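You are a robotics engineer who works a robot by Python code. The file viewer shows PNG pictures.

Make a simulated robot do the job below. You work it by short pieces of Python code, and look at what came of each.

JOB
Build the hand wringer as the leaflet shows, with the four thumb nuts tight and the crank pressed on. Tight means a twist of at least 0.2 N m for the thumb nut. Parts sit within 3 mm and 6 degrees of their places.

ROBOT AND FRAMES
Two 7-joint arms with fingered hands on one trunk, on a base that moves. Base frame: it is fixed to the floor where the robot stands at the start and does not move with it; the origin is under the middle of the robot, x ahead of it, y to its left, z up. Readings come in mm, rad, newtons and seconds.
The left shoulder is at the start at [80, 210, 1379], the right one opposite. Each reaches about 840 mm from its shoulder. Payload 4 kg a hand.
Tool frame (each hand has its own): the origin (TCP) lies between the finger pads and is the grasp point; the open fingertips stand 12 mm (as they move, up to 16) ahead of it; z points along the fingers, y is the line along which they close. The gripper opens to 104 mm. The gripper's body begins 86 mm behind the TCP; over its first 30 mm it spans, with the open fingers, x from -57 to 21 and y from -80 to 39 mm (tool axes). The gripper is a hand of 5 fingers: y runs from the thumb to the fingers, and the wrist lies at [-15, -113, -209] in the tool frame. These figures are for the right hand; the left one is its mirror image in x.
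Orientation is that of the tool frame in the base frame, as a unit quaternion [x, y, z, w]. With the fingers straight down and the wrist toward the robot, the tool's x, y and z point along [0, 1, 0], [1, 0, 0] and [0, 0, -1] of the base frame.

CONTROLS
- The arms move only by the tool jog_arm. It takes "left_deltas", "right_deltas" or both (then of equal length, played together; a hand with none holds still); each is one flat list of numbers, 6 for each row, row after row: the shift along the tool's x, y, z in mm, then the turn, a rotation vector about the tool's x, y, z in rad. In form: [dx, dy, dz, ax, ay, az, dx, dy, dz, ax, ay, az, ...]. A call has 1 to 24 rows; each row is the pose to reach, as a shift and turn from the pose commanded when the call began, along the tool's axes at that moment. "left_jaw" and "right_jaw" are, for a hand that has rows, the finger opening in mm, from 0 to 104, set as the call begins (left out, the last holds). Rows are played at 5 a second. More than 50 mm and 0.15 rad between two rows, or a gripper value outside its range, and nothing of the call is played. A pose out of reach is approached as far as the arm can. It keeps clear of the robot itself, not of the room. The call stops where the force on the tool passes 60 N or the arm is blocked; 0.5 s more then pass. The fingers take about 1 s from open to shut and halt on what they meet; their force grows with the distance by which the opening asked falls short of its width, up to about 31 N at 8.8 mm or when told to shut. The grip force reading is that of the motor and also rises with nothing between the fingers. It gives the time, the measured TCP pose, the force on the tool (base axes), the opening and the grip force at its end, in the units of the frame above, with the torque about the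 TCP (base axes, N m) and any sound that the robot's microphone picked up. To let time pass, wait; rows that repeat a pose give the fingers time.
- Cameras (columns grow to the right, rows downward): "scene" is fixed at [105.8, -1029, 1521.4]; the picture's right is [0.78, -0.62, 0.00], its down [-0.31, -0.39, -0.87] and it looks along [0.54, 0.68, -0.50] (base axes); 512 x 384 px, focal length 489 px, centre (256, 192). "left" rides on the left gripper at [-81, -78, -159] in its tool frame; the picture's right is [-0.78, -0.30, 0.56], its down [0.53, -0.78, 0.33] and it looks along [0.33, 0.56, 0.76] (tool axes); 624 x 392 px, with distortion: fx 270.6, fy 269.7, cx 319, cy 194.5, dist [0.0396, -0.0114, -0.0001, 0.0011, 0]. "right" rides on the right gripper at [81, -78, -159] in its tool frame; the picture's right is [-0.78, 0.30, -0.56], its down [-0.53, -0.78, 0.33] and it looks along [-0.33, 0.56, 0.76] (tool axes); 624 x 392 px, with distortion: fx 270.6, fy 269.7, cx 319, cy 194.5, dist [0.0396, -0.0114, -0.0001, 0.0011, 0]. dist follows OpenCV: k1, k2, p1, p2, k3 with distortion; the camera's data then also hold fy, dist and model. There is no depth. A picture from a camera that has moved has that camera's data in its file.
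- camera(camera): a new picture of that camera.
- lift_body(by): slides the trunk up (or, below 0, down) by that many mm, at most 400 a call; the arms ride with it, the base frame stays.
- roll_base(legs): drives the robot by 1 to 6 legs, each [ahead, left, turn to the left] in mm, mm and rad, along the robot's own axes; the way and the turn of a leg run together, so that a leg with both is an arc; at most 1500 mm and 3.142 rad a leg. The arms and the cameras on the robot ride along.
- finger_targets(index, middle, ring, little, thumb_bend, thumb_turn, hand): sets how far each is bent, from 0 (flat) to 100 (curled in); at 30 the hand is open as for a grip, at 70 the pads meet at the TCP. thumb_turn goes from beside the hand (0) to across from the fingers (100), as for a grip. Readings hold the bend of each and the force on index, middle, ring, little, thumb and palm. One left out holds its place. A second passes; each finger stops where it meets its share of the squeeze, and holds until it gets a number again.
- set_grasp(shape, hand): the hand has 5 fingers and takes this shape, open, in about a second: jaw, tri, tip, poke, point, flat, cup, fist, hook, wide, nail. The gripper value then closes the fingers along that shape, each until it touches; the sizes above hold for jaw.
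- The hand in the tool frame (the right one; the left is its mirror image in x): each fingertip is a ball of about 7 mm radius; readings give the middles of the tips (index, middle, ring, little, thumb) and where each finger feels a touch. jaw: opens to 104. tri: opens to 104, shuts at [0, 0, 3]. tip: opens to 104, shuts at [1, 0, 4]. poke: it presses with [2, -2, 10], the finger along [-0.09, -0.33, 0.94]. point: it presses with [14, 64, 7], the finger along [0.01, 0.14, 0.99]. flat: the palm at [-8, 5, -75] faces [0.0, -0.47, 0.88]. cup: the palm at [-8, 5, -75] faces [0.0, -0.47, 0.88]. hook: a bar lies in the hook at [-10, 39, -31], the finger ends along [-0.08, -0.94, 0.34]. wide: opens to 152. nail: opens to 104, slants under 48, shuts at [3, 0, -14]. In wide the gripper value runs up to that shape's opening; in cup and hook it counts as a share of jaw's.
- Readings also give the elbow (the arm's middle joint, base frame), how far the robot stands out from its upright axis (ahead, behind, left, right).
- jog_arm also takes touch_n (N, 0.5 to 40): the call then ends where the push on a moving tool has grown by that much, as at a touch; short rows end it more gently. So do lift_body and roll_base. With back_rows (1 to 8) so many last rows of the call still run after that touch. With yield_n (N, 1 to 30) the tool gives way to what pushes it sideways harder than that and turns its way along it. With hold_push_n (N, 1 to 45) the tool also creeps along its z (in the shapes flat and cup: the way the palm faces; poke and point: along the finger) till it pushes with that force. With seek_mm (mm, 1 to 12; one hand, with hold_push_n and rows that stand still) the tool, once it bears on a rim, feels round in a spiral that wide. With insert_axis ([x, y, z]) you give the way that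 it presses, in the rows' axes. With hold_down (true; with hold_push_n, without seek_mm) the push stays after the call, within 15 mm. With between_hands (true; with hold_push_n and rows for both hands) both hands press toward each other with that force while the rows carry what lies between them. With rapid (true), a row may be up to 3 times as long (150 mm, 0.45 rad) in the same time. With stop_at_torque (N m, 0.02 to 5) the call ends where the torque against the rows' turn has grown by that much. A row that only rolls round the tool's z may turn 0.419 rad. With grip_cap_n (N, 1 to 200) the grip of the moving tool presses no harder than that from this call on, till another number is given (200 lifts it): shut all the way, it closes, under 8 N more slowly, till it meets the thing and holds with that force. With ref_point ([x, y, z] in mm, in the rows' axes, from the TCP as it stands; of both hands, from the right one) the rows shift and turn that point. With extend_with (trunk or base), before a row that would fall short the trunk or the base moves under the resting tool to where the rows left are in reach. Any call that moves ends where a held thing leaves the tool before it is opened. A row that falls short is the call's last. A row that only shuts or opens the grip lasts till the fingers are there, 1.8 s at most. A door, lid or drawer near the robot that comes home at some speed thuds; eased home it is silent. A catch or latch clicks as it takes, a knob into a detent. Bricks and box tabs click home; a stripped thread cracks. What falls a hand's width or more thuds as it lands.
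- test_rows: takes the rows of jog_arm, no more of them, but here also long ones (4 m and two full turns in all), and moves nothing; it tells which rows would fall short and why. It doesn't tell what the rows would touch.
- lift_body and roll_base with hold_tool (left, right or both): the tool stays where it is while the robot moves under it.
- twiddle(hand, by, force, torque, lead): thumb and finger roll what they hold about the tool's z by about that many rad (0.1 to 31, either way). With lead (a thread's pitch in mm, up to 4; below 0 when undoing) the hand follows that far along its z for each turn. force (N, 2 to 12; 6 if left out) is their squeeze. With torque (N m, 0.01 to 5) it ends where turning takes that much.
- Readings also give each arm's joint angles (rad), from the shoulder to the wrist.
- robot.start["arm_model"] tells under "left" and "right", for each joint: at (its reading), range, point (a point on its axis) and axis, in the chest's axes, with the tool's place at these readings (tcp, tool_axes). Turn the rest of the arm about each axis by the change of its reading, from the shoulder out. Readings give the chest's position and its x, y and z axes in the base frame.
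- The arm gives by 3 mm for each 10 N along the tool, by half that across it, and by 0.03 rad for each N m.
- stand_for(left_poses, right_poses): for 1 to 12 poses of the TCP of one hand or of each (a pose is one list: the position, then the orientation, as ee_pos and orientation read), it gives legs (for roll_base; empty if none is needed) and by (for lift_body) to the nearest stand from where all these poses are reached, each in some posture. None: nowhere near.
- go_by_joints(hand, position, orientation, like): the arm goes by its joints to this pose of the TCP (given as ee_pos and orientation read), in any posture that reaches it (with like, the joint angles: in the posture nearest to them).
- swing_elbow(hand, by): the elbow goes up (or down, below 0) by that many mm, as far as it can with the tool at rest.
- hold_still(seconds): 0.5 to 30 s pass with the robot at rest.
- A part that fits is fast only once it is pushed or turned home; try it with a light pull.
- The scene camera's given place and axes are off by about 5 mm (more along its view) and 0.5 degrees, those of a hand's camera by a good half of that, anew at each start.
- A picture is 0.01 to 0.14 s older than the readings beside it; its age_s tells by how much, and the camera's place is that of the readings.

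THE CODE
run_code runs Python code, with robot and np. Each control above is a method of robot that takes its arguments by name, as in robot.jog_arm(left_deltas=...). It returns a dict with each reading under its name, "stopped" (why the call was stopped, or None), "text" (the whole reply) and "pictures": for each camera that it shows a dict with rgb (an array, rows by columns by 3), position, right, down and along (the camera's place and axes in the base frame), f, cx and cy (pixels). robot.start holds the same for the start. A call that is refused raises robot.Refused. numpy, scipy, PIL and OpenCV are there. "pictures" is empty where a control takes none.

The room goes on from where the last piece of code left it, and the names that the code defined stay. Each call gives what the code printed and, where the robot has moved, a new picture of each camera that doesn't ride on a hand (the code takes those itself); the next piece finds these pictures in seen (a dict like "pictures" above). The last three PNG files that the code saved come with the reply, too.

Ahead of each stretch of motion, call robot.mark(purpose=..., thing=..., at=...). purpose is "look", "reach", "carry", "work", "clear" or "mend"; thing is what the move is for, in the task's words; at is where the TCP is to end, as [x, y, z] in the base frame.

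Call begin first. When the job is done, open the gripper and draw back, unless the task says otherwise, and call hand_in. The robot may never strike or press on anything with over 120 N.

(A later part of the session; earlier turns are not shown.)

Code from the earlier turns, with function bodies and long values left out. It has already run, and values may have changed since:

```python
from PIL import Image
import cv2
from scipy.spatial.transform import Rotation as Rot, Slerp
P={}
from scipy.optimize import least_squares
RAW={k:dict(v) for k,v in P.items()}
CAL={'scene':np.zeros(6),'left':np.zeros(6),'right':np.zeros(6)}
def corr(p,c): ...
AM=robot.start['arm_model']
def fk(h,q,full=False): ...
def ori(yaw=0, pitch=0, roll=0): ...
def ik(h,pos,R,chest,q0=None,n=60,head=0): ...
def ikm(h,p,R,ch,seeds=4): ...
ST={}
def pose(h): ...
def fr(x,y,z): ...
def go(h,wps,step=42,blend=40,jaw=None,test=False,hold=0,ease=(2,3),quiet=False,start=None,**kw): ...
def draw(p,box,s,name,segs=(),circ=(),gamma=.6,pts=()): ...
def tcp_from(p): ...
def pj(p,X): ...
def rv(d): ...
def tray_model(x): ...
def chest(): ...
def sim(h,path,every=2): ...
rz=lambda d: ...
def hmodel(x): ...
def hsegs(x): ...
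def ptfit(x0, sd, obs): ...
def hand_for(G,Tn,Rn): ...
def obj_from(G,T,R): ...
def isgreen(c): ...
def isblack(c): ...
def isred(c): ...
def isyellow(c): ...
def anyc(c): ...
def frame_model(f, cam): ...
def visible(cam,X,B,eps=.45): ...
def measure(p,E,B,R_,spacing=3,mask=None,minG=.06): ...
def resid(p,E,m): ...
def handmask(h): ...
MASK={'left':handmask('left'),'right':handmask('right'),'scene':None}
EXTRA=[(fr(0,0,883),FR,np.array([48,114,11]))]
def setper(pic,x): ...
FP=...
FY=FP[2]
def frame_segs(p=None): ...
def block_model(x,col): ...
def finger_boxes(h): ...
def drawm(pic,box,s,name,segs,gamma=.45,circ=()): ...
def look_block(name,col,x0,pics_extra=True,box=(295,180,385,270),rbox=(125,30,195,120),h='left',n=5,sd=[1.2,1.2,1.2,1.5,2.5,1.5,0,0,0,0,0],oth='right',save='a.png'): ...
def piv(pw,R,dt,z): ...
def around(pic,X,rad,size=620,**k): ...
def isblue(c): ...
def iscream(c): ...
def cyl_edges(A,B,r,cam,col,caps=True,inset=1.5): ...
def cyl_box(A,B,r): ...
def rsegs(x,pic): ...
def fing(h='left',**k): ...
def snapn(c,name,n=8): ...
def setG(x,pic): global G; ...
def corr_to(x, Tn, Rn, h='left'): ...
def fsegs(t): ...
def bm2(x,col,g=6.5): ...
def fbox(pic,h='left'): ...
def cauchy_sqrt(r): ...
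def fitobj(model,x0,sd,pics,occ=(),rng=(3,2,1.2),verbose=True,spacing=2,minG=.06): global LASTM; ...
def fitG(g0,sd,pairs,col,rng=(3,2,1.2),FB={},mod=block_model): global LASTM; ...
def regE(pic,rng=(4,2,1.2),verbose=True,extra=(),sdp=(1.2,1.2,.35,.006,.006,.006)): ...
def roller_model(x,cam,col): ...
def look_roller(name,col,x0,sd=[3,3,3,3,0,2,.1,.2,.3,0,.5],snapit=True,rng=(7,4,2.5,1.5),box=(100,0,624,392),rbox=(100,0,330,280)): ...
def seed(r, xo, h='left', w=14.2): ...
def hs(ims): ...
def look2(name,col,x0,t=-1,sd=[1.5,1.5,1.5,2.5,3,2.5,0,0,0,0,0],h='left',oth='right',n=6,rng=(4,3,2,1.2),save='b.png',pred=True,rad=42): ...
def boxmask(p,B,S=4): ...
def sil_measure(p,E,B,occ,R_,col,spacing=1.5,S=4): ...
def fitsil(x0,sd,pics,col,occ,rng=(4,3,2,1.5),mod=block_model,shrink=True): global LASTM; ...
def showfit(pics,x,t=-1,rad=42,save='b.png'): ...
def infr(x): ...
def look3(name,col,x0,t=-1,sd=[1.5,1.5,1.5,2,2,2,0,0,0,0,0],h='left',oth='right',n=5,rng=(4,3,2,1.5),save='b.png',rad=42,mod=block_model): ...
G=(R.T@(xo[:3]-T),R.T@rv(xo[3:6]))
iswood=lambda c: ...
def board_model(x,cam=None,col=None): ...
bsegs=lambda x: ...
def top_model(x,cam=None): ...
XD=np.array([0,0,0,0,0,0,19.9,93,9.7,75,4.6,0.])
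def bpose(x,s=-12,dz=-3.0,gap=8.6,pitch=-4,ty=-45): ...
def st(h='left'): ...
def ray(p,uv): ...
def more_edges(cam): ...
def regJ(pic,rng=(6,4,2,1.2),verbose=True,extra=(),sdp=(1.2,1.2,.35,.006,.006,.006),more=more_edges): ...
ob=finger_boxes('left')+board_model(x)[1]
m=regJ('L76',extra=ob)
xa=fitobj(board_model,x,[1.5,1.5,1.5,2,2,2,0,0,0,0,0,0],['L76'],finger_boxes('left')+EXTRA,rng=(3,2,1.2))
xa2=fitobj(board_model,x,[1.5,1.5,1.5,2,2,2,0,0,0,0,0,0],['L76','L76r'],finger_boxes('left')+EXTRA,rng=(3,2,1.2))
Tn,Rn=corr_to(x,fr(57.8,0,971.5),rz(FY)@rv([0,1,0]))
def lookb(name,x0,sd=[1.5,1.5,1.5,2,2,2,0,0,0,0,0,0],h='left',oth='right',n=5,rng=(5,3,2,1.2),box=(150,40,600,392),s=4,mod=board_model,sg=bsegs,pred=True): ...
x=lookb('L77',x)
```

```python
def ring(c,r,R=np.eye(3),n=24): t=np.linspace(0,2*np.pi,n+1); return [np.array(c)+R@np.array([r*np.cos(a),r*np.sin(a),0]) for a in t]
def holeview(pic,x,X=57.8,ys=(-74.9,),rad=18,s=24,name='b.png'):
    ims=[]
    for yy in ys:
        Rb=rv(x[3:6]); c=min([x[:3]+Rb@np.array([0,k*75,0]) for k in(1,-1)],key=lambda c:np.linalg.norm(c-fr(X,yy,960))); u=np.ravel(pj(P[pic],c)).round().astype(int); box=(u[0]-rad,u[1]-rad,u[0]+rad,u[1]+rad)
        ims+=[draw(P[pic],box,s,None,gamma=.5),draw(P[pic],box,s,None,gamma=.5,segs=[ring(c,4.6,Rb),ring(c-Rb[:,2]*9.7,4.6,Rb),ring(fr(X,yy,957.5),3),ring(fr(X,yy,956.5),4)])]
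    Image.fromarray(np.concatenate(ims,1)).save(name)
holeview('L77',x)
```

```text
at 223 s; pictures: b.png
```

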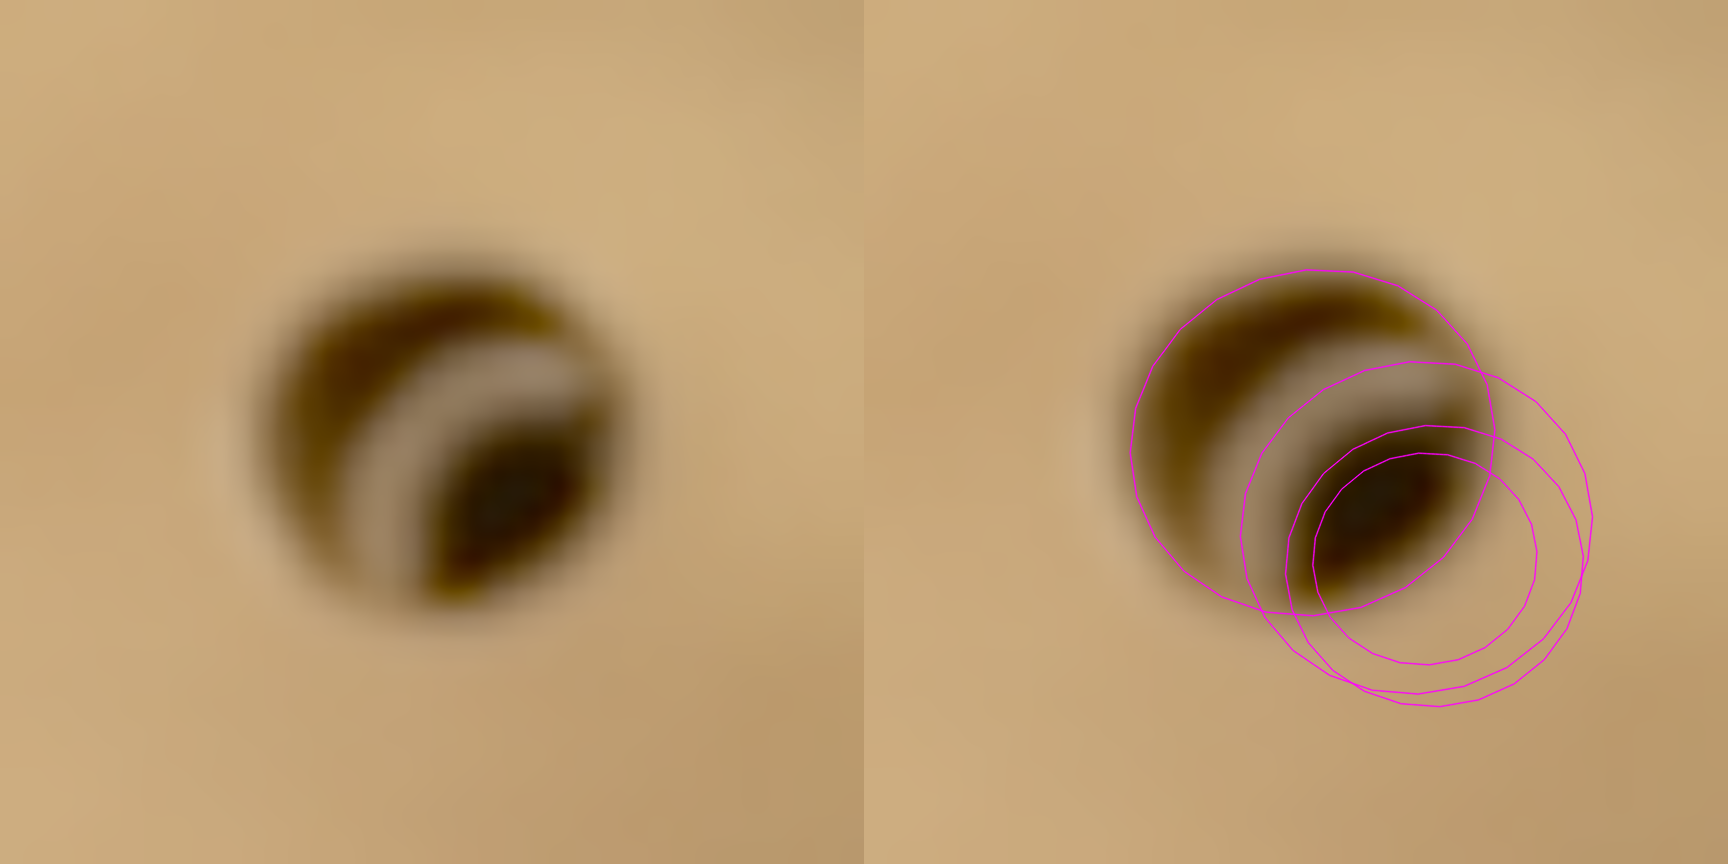

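```python
setG(x,'L77')
Tn,Rn=corr_to(x,fr(57.8,0,968.5),rz(FY)@rv([0,2.3,0])); print(Tn-pose('left')[0])
r=go('left',[(Tn,Rn,2),(Tn+[0,0,-14.5],Rn)],step=4,touch_n=2.5)
x=lookb('L78',x); st()
```

```text
[-0.05816553  0.8238326  -4.3006764 ]
t 224.7 stopped: None
  left pos [696.9, -588.6, 954.0] F [0.9, 0.4, 1.3] T [0.02, -0.01, 0.03] w 35.5 gf 13.6 ff [4.9, 8.9, 0.0, 0.0, 13.4, 0.0] elbow [330.1, -444.7, 1135.4]
  err [ 2.6 -0.1  2.4] [-0.21 -0.31  0.06]
L78 n 98 35 mad 0.41 [0.0785, -0.3776, 0.13, -0.0048, 0.0012, -0.0039] tcp shift [ 1.3 -0.4  0.3] more [np.float64(-0.44), np.float64(-1.54), np.float64(0.07), np.float64(0.23)]
pred in frame [ 58.7  -0.2 956.3] [-0.   1.9 -0.4]
fit [678.22, -574.36, 958.44, -1.4, 5.08, -0.91, 19.9, 93.0, 9.7, 75.0, 4.6, 0.0] sd [0.11, 0.07, 0.34, 0.21, 0.55, 0.09] {'L78': 157, 'L78r': 4}
in frame [ 57.8  -0.1 958.4] [-1.4  5.1 -0.6]
224.7 [696.9, -588.6, 954.0] bend [69.0, 71.0, 42.0, 41.0, 45.0, 100.0] ff [4.9, 8.9, 0.0, 0.0, 13.4, 0.0] 
  tips [[-5.1, 6.6, 4.1], [12.2, 5.5, 1.8], [27.8, 44.1, 0.2], [42.8, 44.9, -14.1], [1.6, -43.9, 2.9]] touch [[-6.5, 3.2, 4.0], [12.7, 1.8, 3.1], None, None, [1.6, -38.4, 3.0]] F [0.9, 0.4, 1.3]
at 225 s; pictures: scene, a.png
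```

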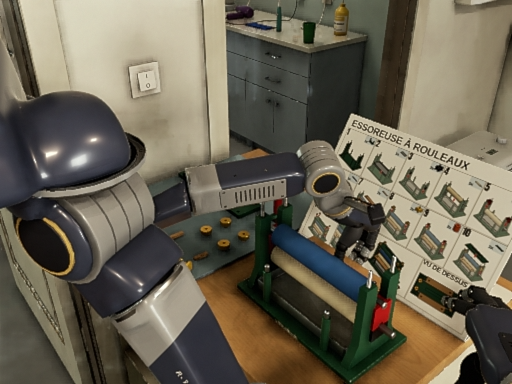

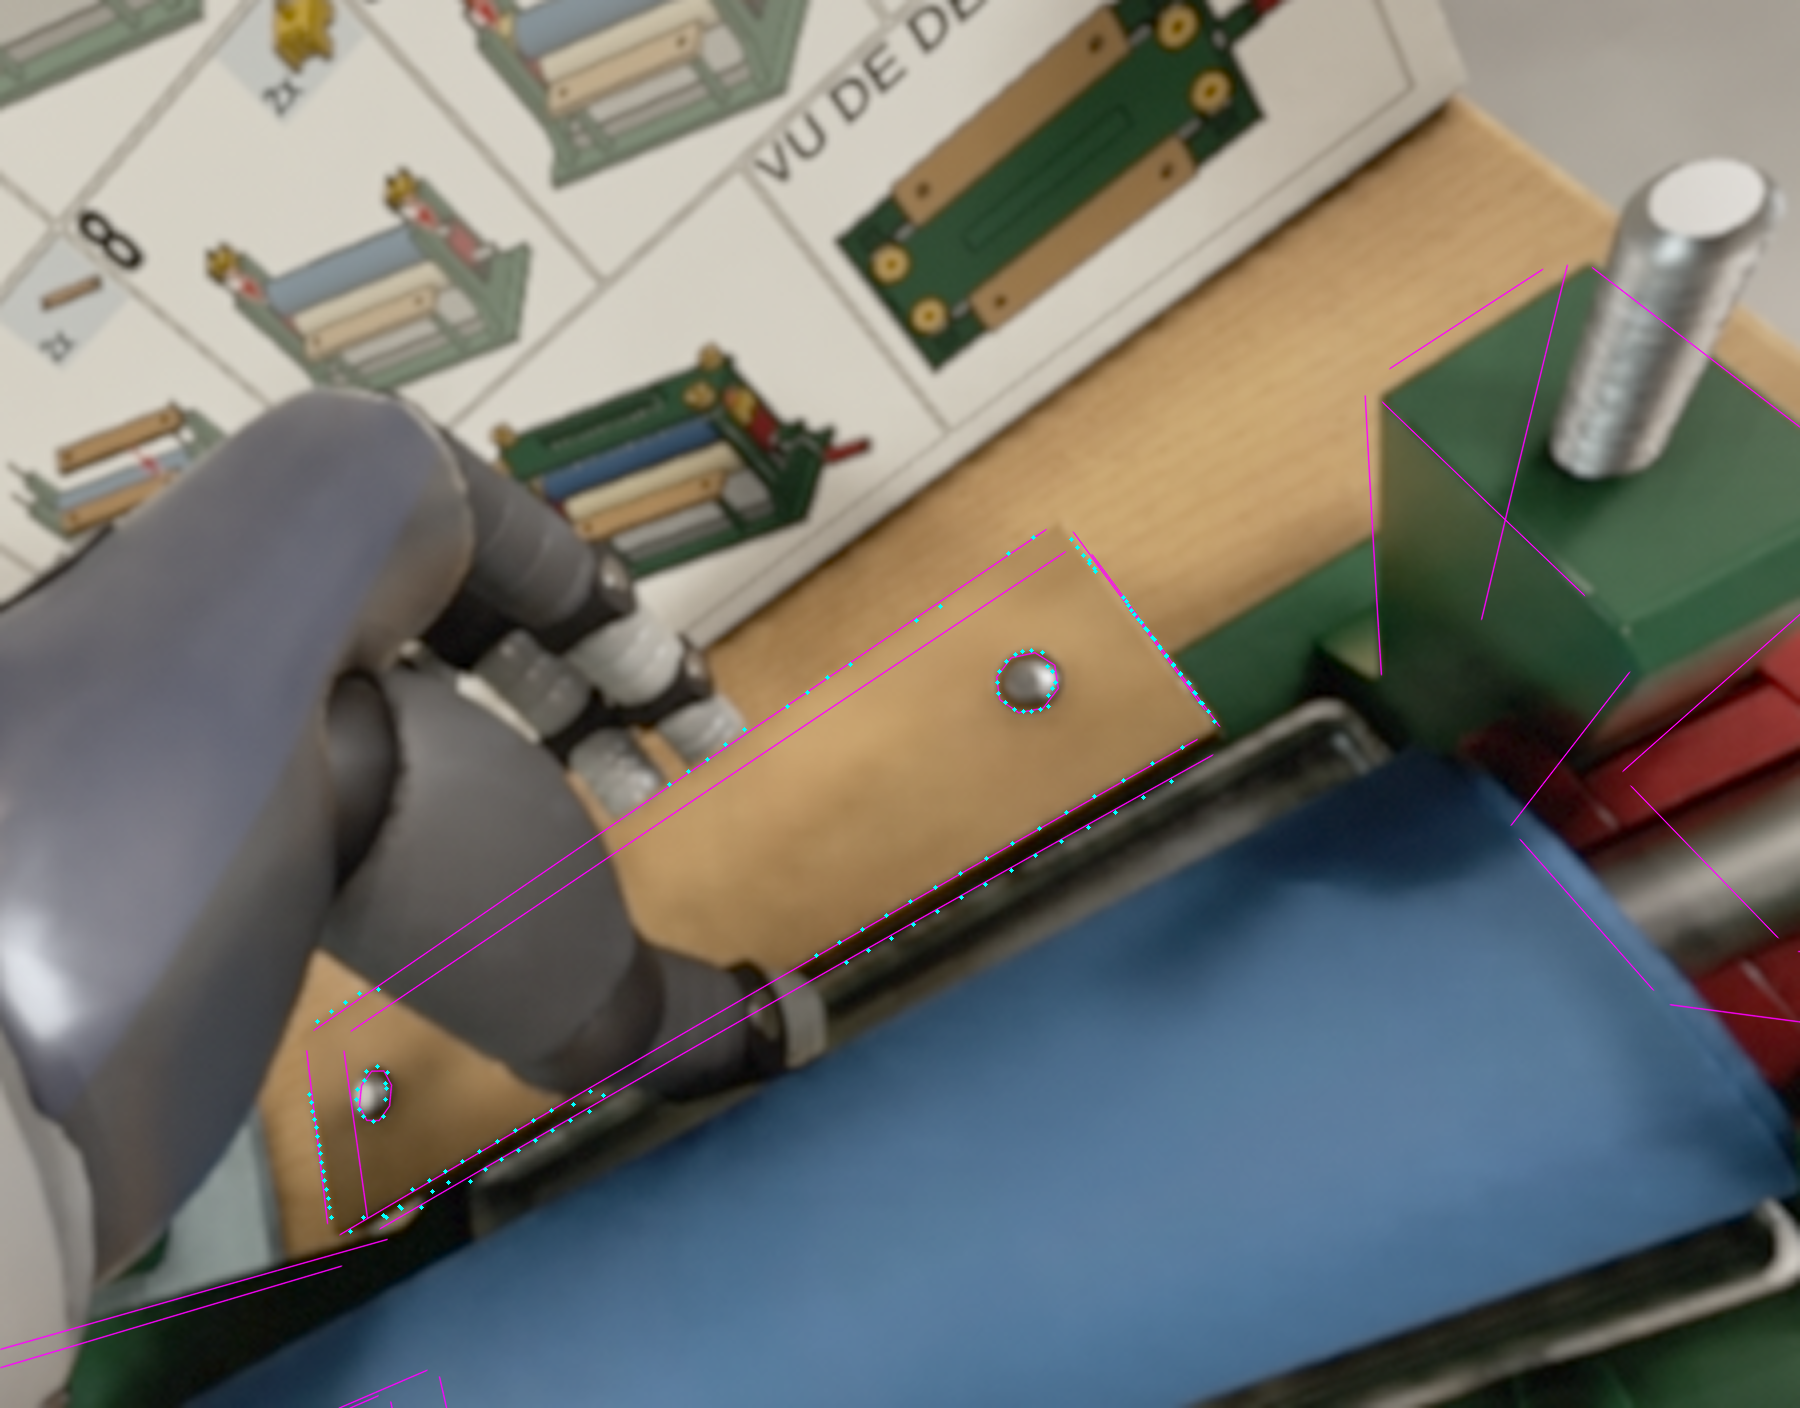

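```python
robot.mark(purpose='clear',thing='wooden board',at=(pose('left')[0]+[10,0,130]).tolist())
r=fing(index=48,middle=48,thumb_bend=42)
x=lookb('L79',np.r_[fr(57.8,0,953.5),0,0,FY,XD[6:]],pred=False,oth=None); st()
```

```text
t 226.0 None bend [50.0, 50.0, 41.0, 41.0, 42.0, 100.0] ff [0.0, 0.0, 0.1, 0.0, 0.2, 0.0] w 63.0 F [0.86, -0.39, 0.46] 
  tips [[-5.9, 32.9, 3.4], [14.0, 33.4, 3.5], [28.6, 45.4, -0.3], [42.8, 44.9, -14.1], [3.5, -44.2, 4.0]] None
L79 n 131 42 mad 0.44 [0.5117, -0.4745, 0.2486, -0.0051, 0.0012, 0.0047] tcp shift [ 1.2 -1.  -0.2] more [np.float64(0.17), np.float64(-0.17), np.float64(-0.11), np.float64(-0.43)]
pred in frame [ 57.8   0.  953.5] [0. 0. 0.]
fit [678.99, -574.38, 956.84, -1.64, 2.34, -0.12, 19.9, 93.0, 9.7, 75.0, 4.6, 0.0] sd [0.13, 0.07, 0.39, 0.25, 0.62, 0.11] {'L79': 158}
in frame [ 58.5  -0.1 956.8] [-1.6  2.3  0.2]
226.0 [694.9, -588.3, 951.6] bend [50.0, 50.0, 41.0, 41.0, 42.0, 100.0] ff [0.0, 0.0, 0.1, 0.0, 0.2, 0.0] 
  tips [[-5.9, 32.9, 3.4], [14.0, 33.4, 3.5], [28.6, 45.4, -0.3], [42.8, 44.9, -14.1], [3.5, -44.2, 4.0]] touch [[-6.5, 3.2, 4.0], [12.7, 1.8, 3.1], None, None, [1.6, -38.4, 3.0]] F [0.1, -0.3, -0.1]
at 226 s; pictures: scene, a.png
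```

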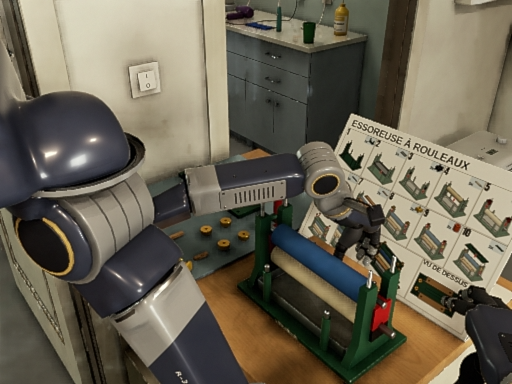

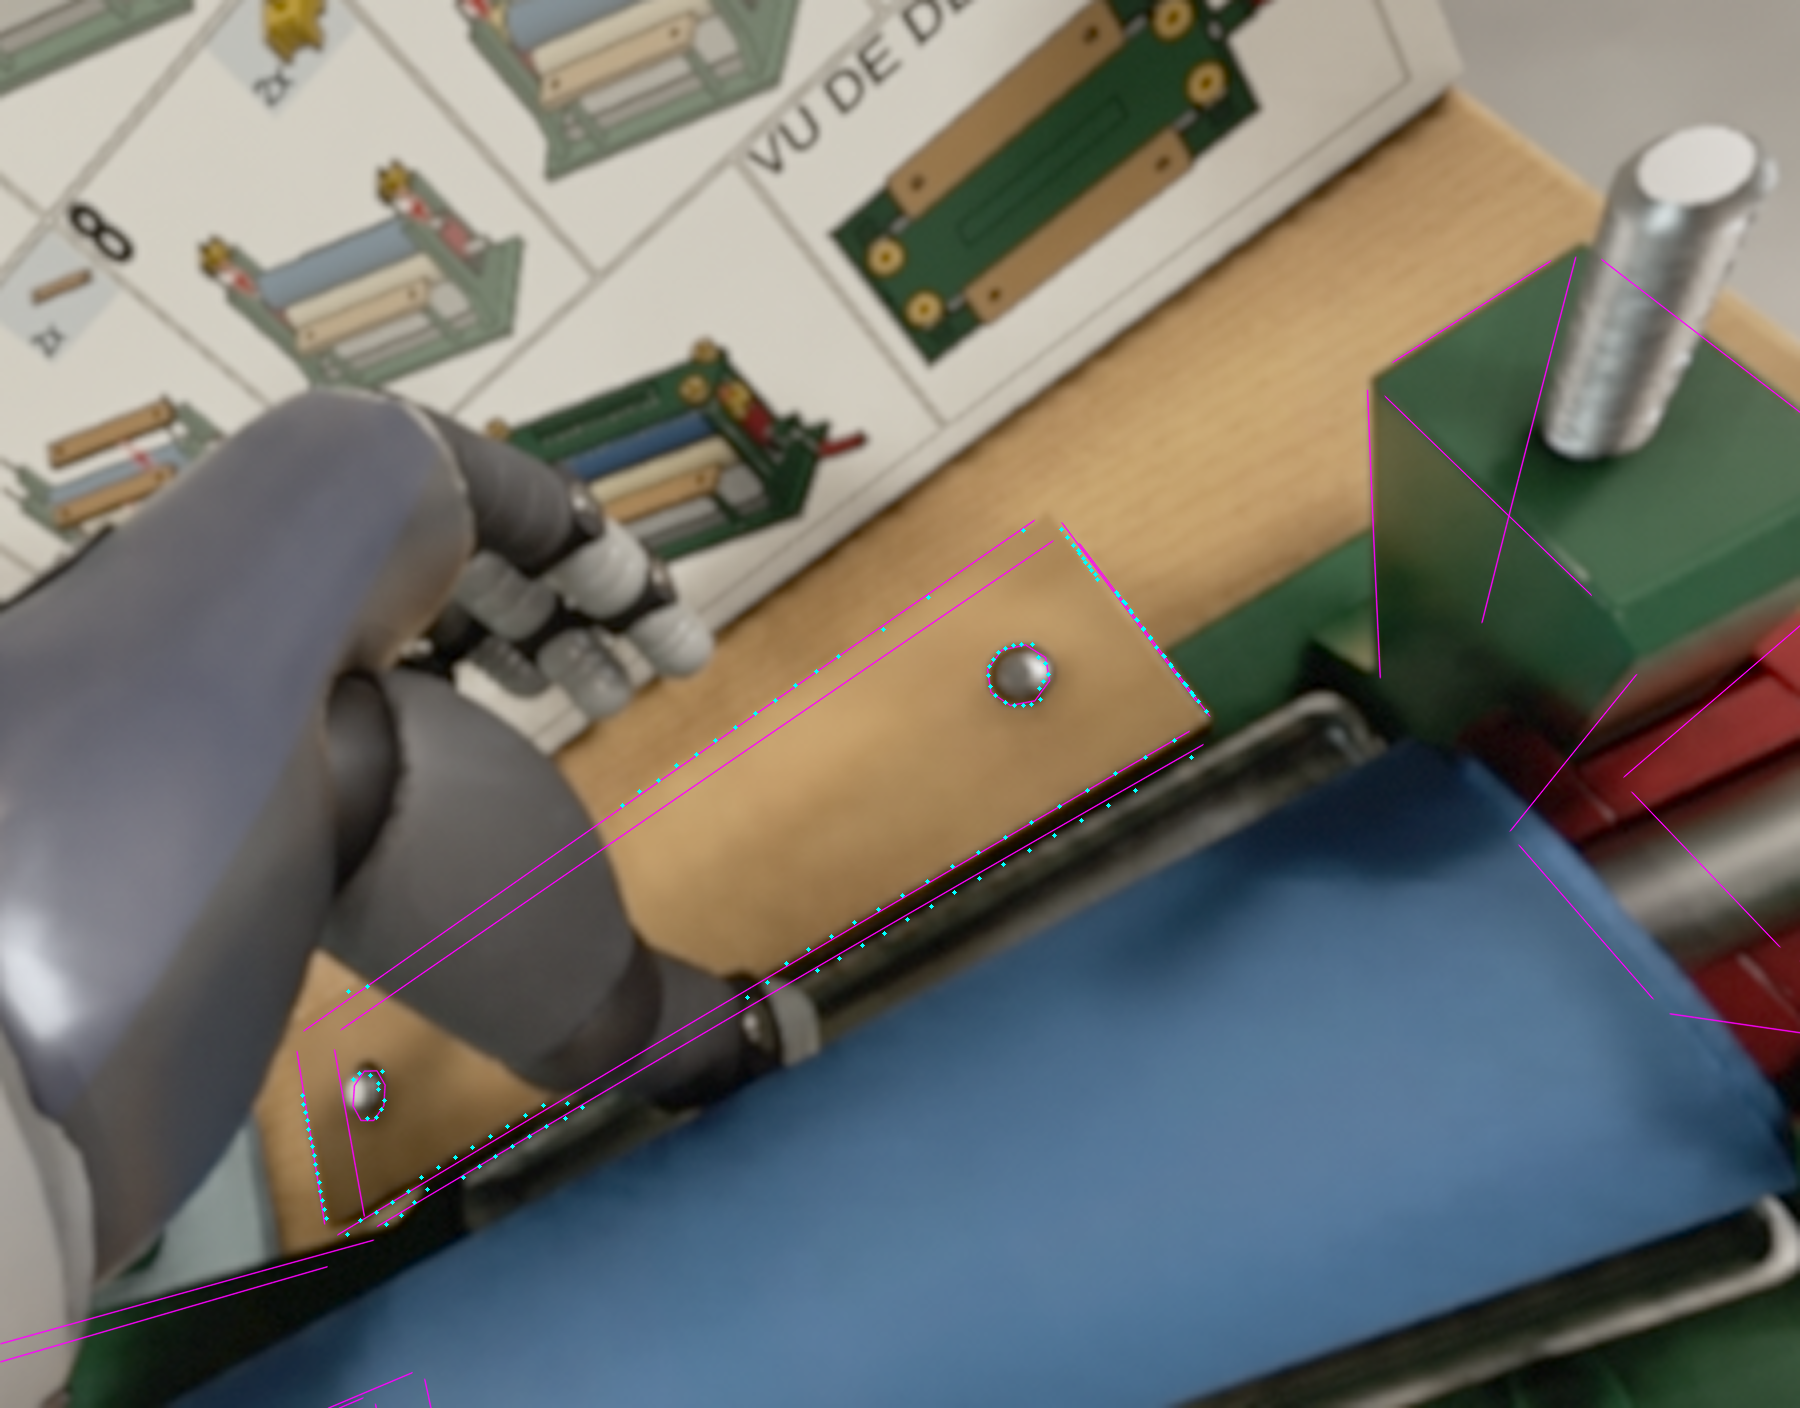

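```python
print(ST['left_joints'] if 'left_joints' in ST else [k for k in ST if 'left' in k])
print([ (j['range']) for j in robot.start['arm_model']['left']['joints']] if 'joints' in robot.start['arm_model']['left'] else robot.start['arm_model']['left'].keys())
for yaw in (0,-90,-150,-181,179):
    R=ori(yaw,-1,0); T=np.array([476.6,-174,875.3])+rz(yaw)@np.array([17,-6,2])
    q,e,m,el=ikm('left',T,R,chest()); print(yaw,q.round(2),round(e,3),round(m,2),el.round(0))
R=ori(-183,-4,0); T=fr(-75,10,952)
for dz in (0,60,130): q,e,m,el=ikm('left',T+[0,0,dz],R,chest()); print(dz,q.round(2),round(e,3),round(m,2),el.round(0))
```

```text
['left_ee_pos', 'left_orientation', 'left_ft_force', 'left_wrist_torque', 'left_grip_width', 'left_gripper_force', 'left_shape', 'left_bend', 'left_finger forces', 'left_fingertips', 'left_joint angles', 'left_elbow', 'trunk travel left (down, up)', "left joints allow a turn about the tool's z of", 'left_touch', 'stopped in row 6 (left hand)', 'stopped in row 3 (left hand)', 'left_mean force', 'stopped in row 4 (left hand)', 'stopped in row 11 (left hand)', 'stopped in row 8 (left hand)']
dict_keys(['at', 'range', 'point', 'axis', 'slides', 'tcp', 'tool_axes'])
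0 [-0.38 -0.4   0.42  2.19  0.15 -1.19  0.03] 0.0 0.37 [  98. -153.  996.]
-90 [ 0.96  0.12 -0.59  1.83  0.75 -2.01 -1.63] 30.33 0.0 [ 228. -174.  965.]
-150 [ 1.07  1.2  -1.88  1.62  1.74 -1.56 -2.03] 0.0 0.44 [ 345.   60. 1161.]
-181 [-0.82  1.27  1.95  1.61 -1.73 -1.63  2.29] 0.0 0.38 [ 409. -420. 1185.]
179 [-0.82  1.27  1.95  1.61 -1.73 -1.63  2.29] 0.0 0.38 [ 409. -420. 1185.]
0 [-0.54  1.34 -1.29  0.42  1.68 -1.83 -2.2 ] 0.0 0.18 [ 485. -329. 1191.]
60 [-0.5   1.45 -1.38  0.5   1.83 -1.89 -2.12] 0.0 0.12 [ 496. -321. 1227.]
130 [-0.5   1.58 -1.39  0.5   1.93 -1.98 -2.06] 0.0 0.02 [ 498. -322. 1266.]
at 226 s; pictures: none, as the robot has not moved
```

```python
print(np.array(AM['left']['range']).round(2).tolist()); q=np.array(ST['left_joint angles']); print(q)
def follow(h,path,q=None,every=3):
    q=np.array(ST[h+'_joint angles']) if q is None else q; ch=chest()
    for i,(p,R) in enumerate(path):
        q,e,m,el=ik(h,p,R,ch,q,n=30)
        if i%every==0 or i==len(path)-1 or e>1: print(i,p.round(0),q.round(2),'err',round(e,1),'m',round(m,2),el.round(0))
    return q
T,R=pose('left')
Rb2=ori(-181,-1,0); Tb2=np.array([476.6,-174,875.3])+rz(-181)@np.array([17,-6,2])
wpA=[(T+[0,0,16],R,8),(T+[12,0,45],R,20),(np.array([690,-570,1105.]),ori(-15,-4,0),40),(np.array([600,-400,1105.]),ori(-85,-2,0),60),(Tb2+[20,-20,110],ori(-170,-1,0),40),(Tb2+[0,0,25],Rb2)]
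path=go('left',wpA,step=42,test=True); qq=follow('left',path)
```

```text
[[-1.87, 1.87], [-1.15, 2.16], [-2.57, 2.57], [0.03, 2.57], [-2.86, 2.86], [-2.01, 2.01], [-3.0, 3.0]]
[-1.112  1.15   0.965  0.801 -1.105 -1.161  0.485]
28 rows; every row is in reach
left fingertips at the last pose, as now bent (base frame): [[427.0, -162.0, 898.0], [427.0, -182.0, 899.0], [415.0, -196.0, 901.0], [413.0, -211.0, 915.0], [504.0, -173.0, 900.0]]
0 [ 695. -588.  965.] [-1.1   1.16  0.91  0.79 -1.08 -1.2   0.49] err 0.0 m 0.76 [ 335. -443. 1134.]
3 [ 695. -576. 1071.] [-1.13  1.32  0.95  0.96 -1.07 -1.34  0.15] err 0.0 m 0.67 [ 334. -463. 1180.]
6 [ 666. -525. 1105.] [-1.22  1.44  1.19  1.31 -1.01 -1.41 -0.58] err 0.0 m 0.6 [ 309. -481. 1219.]
9 [ 636. -468. 1105.] [-1.2   1.63  1.44  1.5  -1.04 -1.54 -1.27] err 0.0 m 0.47 [ 316. -482. 1279.]
12 [ 606. -411. 1104.] [-1.07  1.8   1.61  1.57 -1.22 -1.72 -1.86] err 0.0 m 0.29 [ 347. -462. 1334.]
15 [ 574. -353. 1079.] [-0.92  1.88  1.79  1.58 -1.48 -1.82 -2.4 ] err 0.0 m 0.18 [ 383. -433. 1360.]
18 [ 540. -295. 1047.] [-0.78  1.91  1.95  1.58 -1.78 -1.81 -2.9 ] err 0.0 m 0.1 [ 412. -406. 1371.]
19 [ 529. -275. 1036.] [-0.72  1.95  2.05  1.59 -1.92 -1.74 -3.  ] err 11.7 m 0.0 [ 420. -391. 1385.]
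20 [ 518. -256. 1025.] [-0.6   2.07  2.28  1.6  -2.16 -1.57 -3.  ] err 35.1 m 0.0 [ 429. -352. 1421.]
21 [ 507. -237. 1014.] [-0.43  2.16  2.53  1.61 -2.41 -1.42 -3.  ] err 43.6 m 0.0 [ 438. -307. 1446.]
22 [ 496. -217. 1004.] [-0.34  2.16  2.57  1.65 -2.57 -1.33 -3.  ] err 121.8 m 0.0 [ 447. -286. 1447.]
23 [ 485. -198.  991.] [-0.3   2.16  2.57  1.69 -2.68 -1.26 -3.  ] err 189.3 m 0.0 [ 451. -276. 1447.]
24 [ 474. -182.  960.] [-0.24  2.16  2.57  1.74 -2.78 -1.13 -3.  ] err 264.6 m 0.0 [ 455. -263. 1447.]
25 [ 467. -175.  931.] [-0.22  2.12  2.57  1.76 -2.82 -1.03 -3.  ] err 310.6 m 0.0 [ 465. -259. 1435.]
26 [ 462. -170.  912.] [-0.2   2.08  2.57  1.77 -2.85 -0.96 -3.  ] err 339.3 m 0.0 [ 472. -256. 1427.]
27 [ 460. -168.  902.] [-0.19  2.06  2.57  1.78 -2.86 -0.93 -3.  ] err 352.4 m 0.0 [ 475. -255. 1422.]
at 226 s; pictures: scene
```

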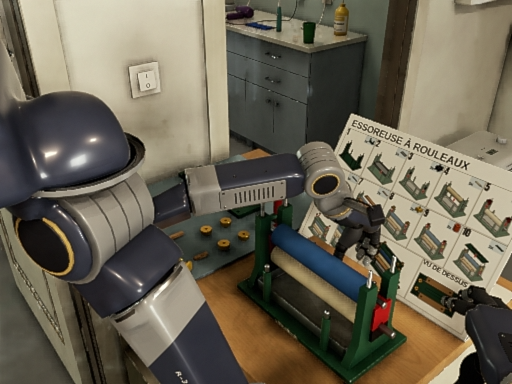

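```python
for k in P:
    if k.startswith('L') and not k.endswith('r') and 'state' in RAW[k] and 'left_bend' in RAW[k]['state']:
        s=RAW[k]['state']; print(k,s['left_shape'],s['left_bend'],s['left_fingertips'][0],s['left_fingertips'][4],s['left_finger forces'][0])
```

```text
at 226 s; pictures: none, as the robot has not moved
```

```python
print(list(RAW['L79'].keys())); print(list(P['L79'].keys()))
for k in RAW:
    s=RAW[k].get('state',{})
    if 'left_bend' in s: print(k,s['left_shape'],s['left_bend'],s['left_fingertips'][0],s['left_fingertips'][4],s['left_finger forces'][0])
print(list(RAW['L79']['state'].keys()))
```

```text
['position', 'right', 'down', 'along', 'f', 'cx', 'cy', 'fy', 'dist', 'model', 'age_s', 'rgb', 'state']
['position', 'right', 'down', 'along', 'f', 'cx', 'cy', 'fy', 'dist', 'model', 'age_s', 'rgb', 'state', 'cam']
['stopped', 'taken']
at 226 s; pictures: none, as the robot has not moved
```

```python
def tool_overlay(pic,box,s,x0,ys,zs,gamma=.5):
    T,R=tcp_from(P[pic]); f=lambda y,z:T+R@np.array([x0,y,z]); sg=[[f(y,zs[0]),f(y,zs[-1])] for y in ys]+[[f(ys[0],z),f(ys[-1],z)] for z in zs]
    a=draw(P[pic],box,s,None,segs=sg,gamma=gamma)
    for y in ys:
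        u=(np.ravel(pj(P[pic],f(y,zs[-1])))-box[:2]+.5)*s; cv2.putText(a,str(y),(int(u[0]),int(u[1])+14),0,.6,(255,255,0),2)
    for z in zs:
        u=(np.ravel(pj(P[pic],f(ys[-1],z)))-box[:2]+.5)*s; cv2.putText(a,str(z),(int(u[0]),int(u[1])-6),0,.6,(0,255,255),2)
    return a
ims=[tool_overlay(k,(245,120,345,220),9,-4,[20,30,40,50,60,70],[-70,-50,-30,-10,0,10]) for k in('L71','L79')]
Image.fromarray(np.concatenate(ims,1)).save('a.png')
snapn('right','R22',5); T,R=tcp_from(P['R22']); print(ST['right_fingertips'],ST['right_bend'])
draw(P['L76r'],(160,60,300,180),12,'b.png',gamma=.5);
draw(P['R22'],(160,60,300,180),12,'b.png',gamma=.5);
```

```text
[[6.1, 57.9, 3.5], [-10.8, 58.8, 4.1], [-27.9, 59.4, -0.3], [-42.7, 57.3, -18.5], [-0.2, -58.3, 2.1]] [30.0, 30.0, 30.0, 30.0, 30.0, 97.0]
at 226 s; pictures: a.png, b.png
```

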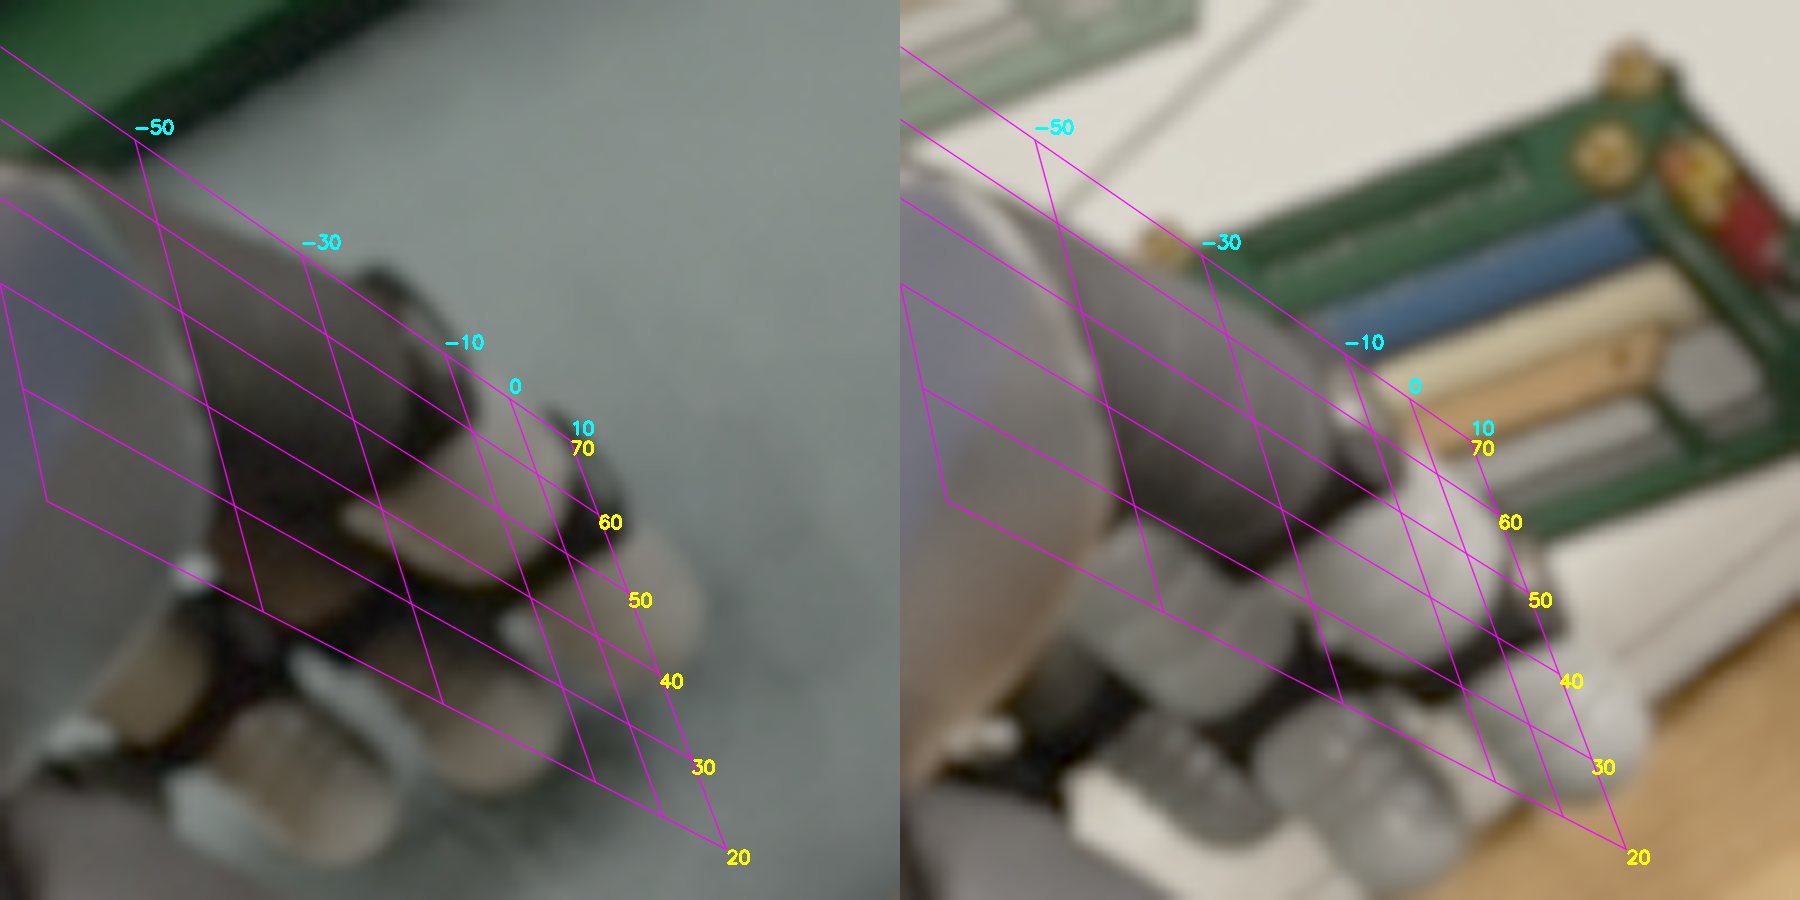

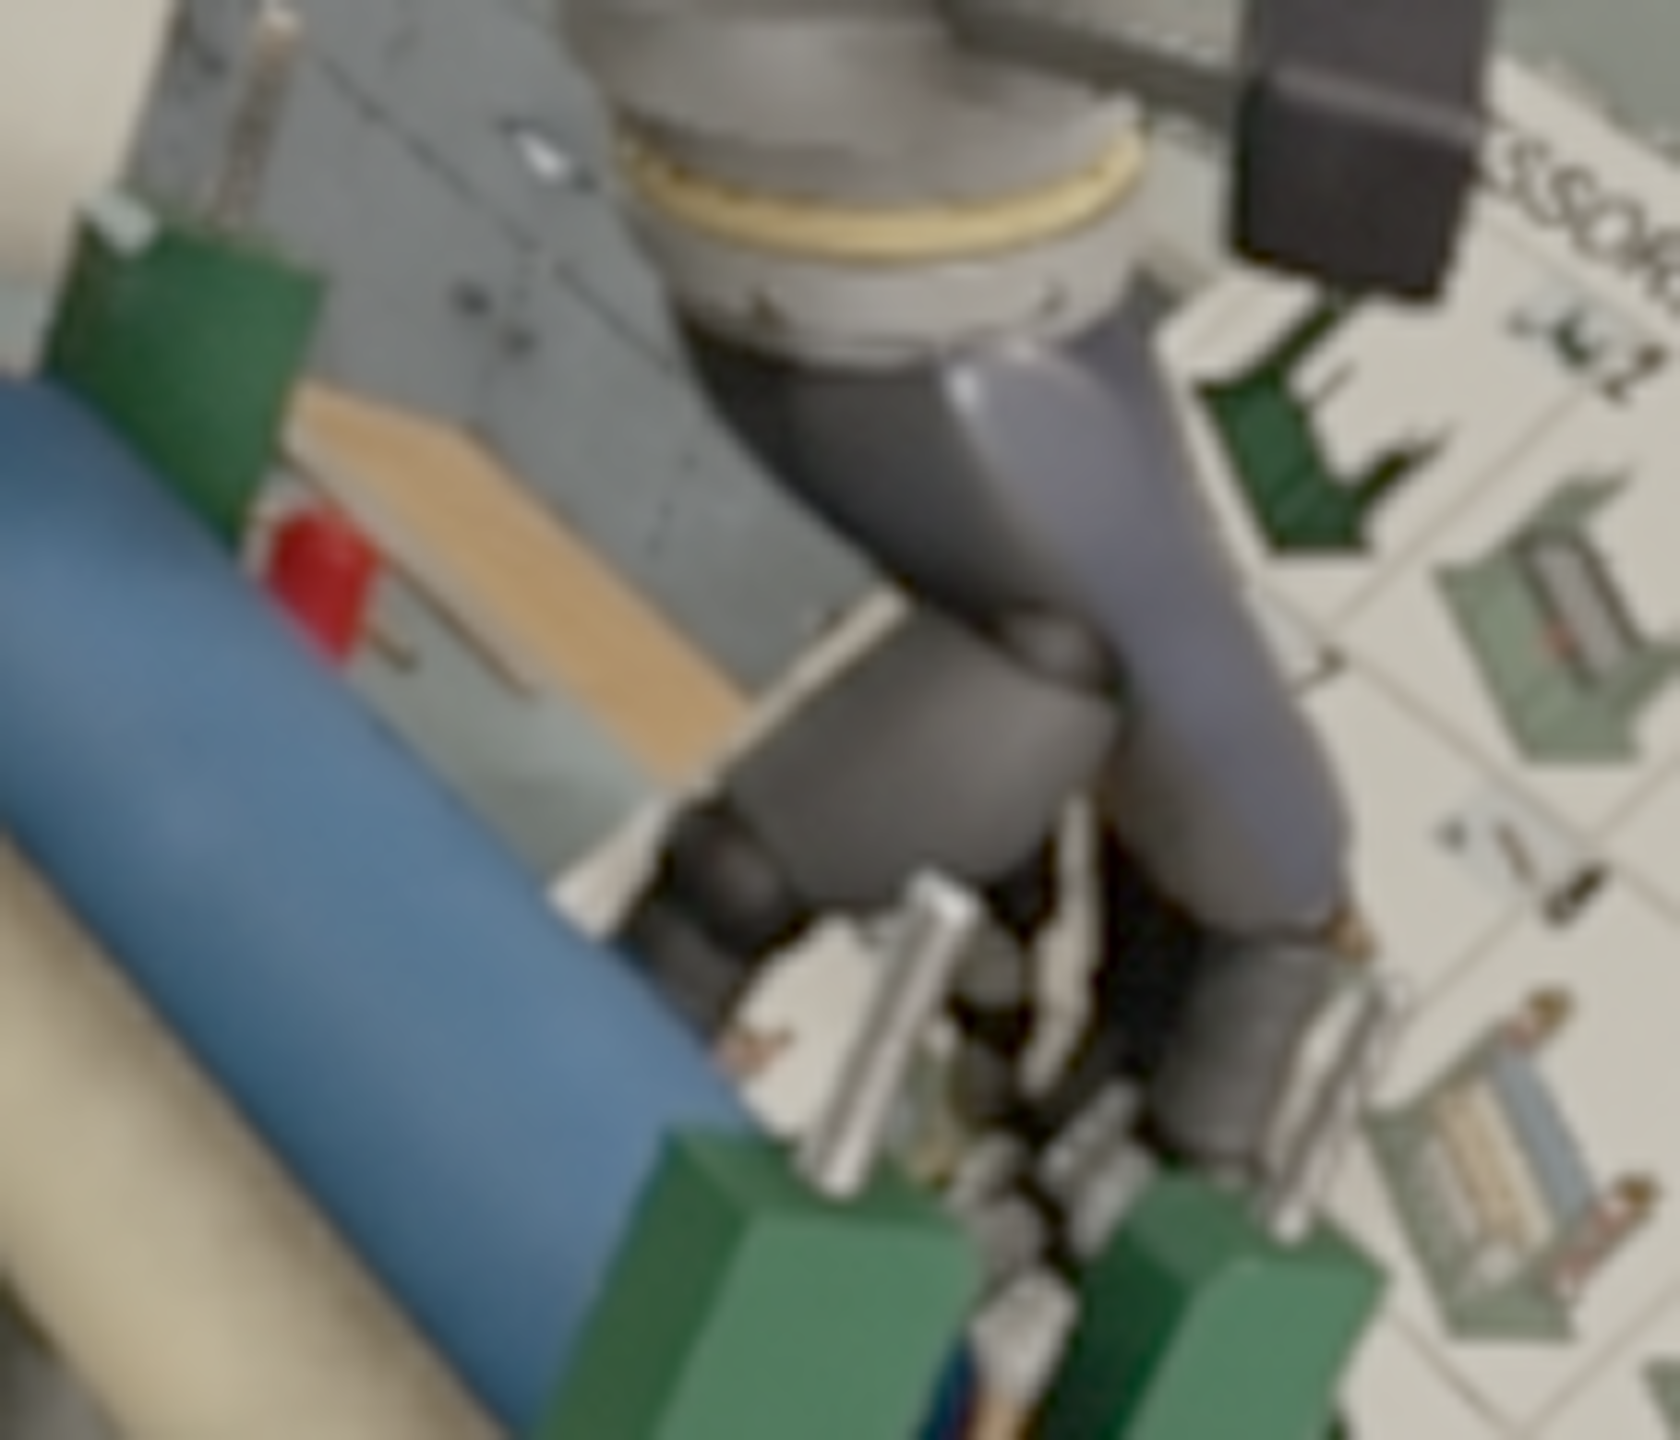

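```python
def selfmotion(h,p,R,q0,ch=None,n=70,ds=.12):
    ch=chest() if ch is None else ch; pos=np.array(p)-ch; out=[]
    for sgn in(1,-1):
        q=np.array(q0,float); prev=None; L=[]
        for k in range(n):
            for it in range(8):
                T,RT,pts,axs=fk(h,q,True); e=np.r_[(pos-T)/300,Rot.from_matrix(R@RT.T).as_rotvec()]; J=np.vstack([np.cross(axs,T-pts).T/300,axs.T]); q=q+np.linalg.pinv(J)@e*min(1,.3/max(np.abs(np.linalg.pinv(J)@e).max(),1e-9))
            nv=np.linalg.svd(J)[2][-1]
            if prev is None: nv*=sgn*np.sign(nv[2])
            elif nv@prev<0: nv=-nv
            prev=nv; L.append((q.copy(),pts[3]+ch,np.linalg.norm(e))); q=q+ds*nv
        out=out+L if sgn==1 else L[::-1]+out
    return out
lo,hi=np.array(AM['left']['range']).T
for nm,yaw,Tt in(('near',-183,fr(-75,10,955)),('near+100',-183,fr(-80,10,1060))):
    Rr=ori(yaw,-4,0); q0=ikm('left',Tt,Rr,chest())[0]; print(nm)
    for q,el,e in selfmotion('left',Tt,Rr,q0,n=45)[::4]: print('  ',q.round(2),el.round(0),'m',np.minimum(q-lo,hi-q).min().round(2),round(e,3))
```

```text
near
   [-0.96  1.35 -4.96  0.43  5.31 -1.98 -2.61] [ 377. -445. 1194.] m -2.45 0.0
   [-0.97  1.42 -4.64  0.43  4.98 -1.91 -2.64] [ 378. -451. 1221.] m -2.11 0.0
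   [-0.95  1.49 -4.31  0.43  4.64 -1.84 -2.65] [ 385. -450. 1249.] m -1.78 0.0
   [-0.91  1.55 -3.97  0.43  4.31 -1.77 -2.63] [ 398. -442. 1273.] m -1.45 0.0
   [-0.85  1.6  -3.64  0.43  3.99 -1.71 -2.59] [ 415. -427. 1290.] m -1.12 0.0
   [-0.78  1.62 -3.3   0.43  3.66 -1.66 -2.53] [ 435. -409. 1300.] m -0.8 0.0
   [-0.71  1.62 -2.97  0.43  3.33 -1.64 -2.46] [ 454. -388. 1299.] m -0.47 0.0
   [-0.64  1.59 -2.63  0.43  3.   -1.64 -2.39] [ 471. -367. 1290.] m -0.14 0.0
   [-0.59  1.55 -2.3   0.43  2.68 -1.66 -2.32] [ 484. -349. 1272.] m 0.19 0.0
   [-0.55  1.49 -1.97  0.43  2.35 -1.7  -2.26] [ 491. -336. 1248.] m 0.3 0.0
   [-0.53  1.42 -1.63  0.43  2.02 -1.76 -2.22] [ 492. -329. 1220.] m 0.24 0.0
   [-0.54  1.34 -1.3   0.43  1.69 -1.83 -2.2 ] [ 486. -328. 1193.] m 0.17 0.0
   [-0.56  1.3  -1.05  0.43  1.44 -1.89 -2.2 ] [ 477. -333. 1174.] m 0.12 0.0
   [-0.61  1.24 -0.71  0.43  1.11 -1.95 -2.22] [ 463. -344. 1154.] m 0.05 0.0
   [-0.67  1.21 -0.38  0.43  0.78 -2.01 -2.26] [ 445. -359. 1141.] m -0.0 0.0
   [-0.74  1.19 -0.05  0.43  0.45 -2.05 -2.32] [ 427. -378. 1136.] m -0.04 0.0
   [-0.81  1.2   0.28  0.43  0.12 -2.07 -2.4 ] [ 410. -397. 1138.] m -0.06 0.0
   [-0.87  1.23  0.61  0.43 -0.22 -2.06 -2.47] [ 395. -415. 1149.] m -0.06 0.0
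   [-0.92  1.27  0.93  0.43 -0.56 -2.04 -2.54] [ 384. -431. 1166.] m -0.03 0.0
   [-0.96  1.34  1.25  0.43 -0.9  -1.99 -2.6 ] [ 378. -444. 1189.] m 0.02 0.0
   [-0.97  1.4   1.58  0.43 -1.24 -1.93 -2.63] [ 377. -450. 1216.] m 0.08 0.0
   [-0.96  1.48  1.91  0.43 -1.57 -1.86 -2.65] [ 383. -451. 1243.] m 0.15 0.0
   [-0.92  1.54  2.24  0.43 -1.9  -1.79 -2.63] [ 395. -444. 1268.] m 0.22 0.0
near+100
   [-1.01  1.48 -5.1   0.55  5.39 -2.21 -2.58] [ 369. -458. 1231.] m -2.54 0.0
   [-1.03  1.57 -4.79  0.55  5.05 -2.13 -2.63] [ 363. -463. 1263.] m -2.22 0.0
   [-1.02  1.66 -4.47  0.55  4.72 -2.04 -2.65] [ 365. -460. 1296.] m -1.9 0.0
   [-0.99  1.74 -4.14  0.55  4.4  -1.95 -2.63] [ 374. -449. 1327.] m -1.57 0.0
   [-0.92  1.81 -3.8   0.55  4.09 -1.87 -2.59] [ 390. -432. 1352.] m -1.23 0.0
   [-0.84  1.85 -3.45  0.55  3.78 -1.8  -2.52] [ 410. -410. 1367.] m -0.92 0.0
   [-0.75  1.87 -3.1   0.55  3.48 -1.76 -2.44] [ 433. -385. 1371.] m -0.61 0.0
   [-0.65  1.85 -2.76  0.55  3.17 -1.74 -2.35] [ 455. -362. 1365.] m -0.31 0.0
   [-0.57  1.8  -2.41  0.55  2.86 -1.75 -2.26] [ 476. -341. 1347.] m -0.0 0.0
   [-0.51  1.73 -2.07  0.55  2.55 -1.79 -2.17] [ 491. -325. 1321.] m 0.21 0.0
   [-0.48  1.64 -1.74  0.55  2.24 -1.86 -2.1 ] [ 500. -317. 1288.] m 0.15 0.0
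   [-0.48  1.54 -1.4   0.55  1.92 -1.94 -2.05] [ 500. -317. 1254.] m 0.07 0.0
   [-0.5   1.48 -1.15  0.55  1.68 -2.01 -2.04] [ 496. -323. 1229.] m -0.0 0.0
   [-0.55  1.4  -0.83  0.55  1.35 -2.1  -2.04] [ 483. -337. 1201.] m -0.09 0.0
   [-0.62  1.35 -0.5   0.55  1.02 -2.18 -2.08] [ 466. -356. 1182.] m -0.17 0.0
   [-0.71  1.32 -0.19  0.55  0.68 -2.24 -2.15] [ 446. -378. 1171.] m -0.23 0.0
   [-0.79  1.32  0.12  0.55  0.34 -2.28 -2.24] [ 425. -399. 1171.] m -0.27 0.0
   [-0.87  1.34  0.42  0.55 -0.01 -2.29 -2.35] [ 406. -420. 1178.] m -0.29 0.0
   [-0.94  1.38  0.72  0.55 -0.36 -2.28 -2.45] [ 388. -438. 1194.] m -0.27 0.0
   [-0.99  1.44  1.02  0.55 -0.71 -2.24 -2.54] [ 374. -452. 1217.] m -0.23 0.0
   [-1.02  1.52  1.33  0.55 -1.06 -2.17 -2.61] [ 365. -461. 1246.] m -0.16 0.0
   [-1.03  1.61  1.65  0.55 -1.39 -2.09 -2.64] [ 363. -462. 1279.] m -0.08 0.0
   [-1.01  1.7   1.97  0.55 -1.72 -2.   -2.65] [ 368. -456. 1312.] m 0.01 0.0
at 226 s; pictures: none, as the robot has not moved
```

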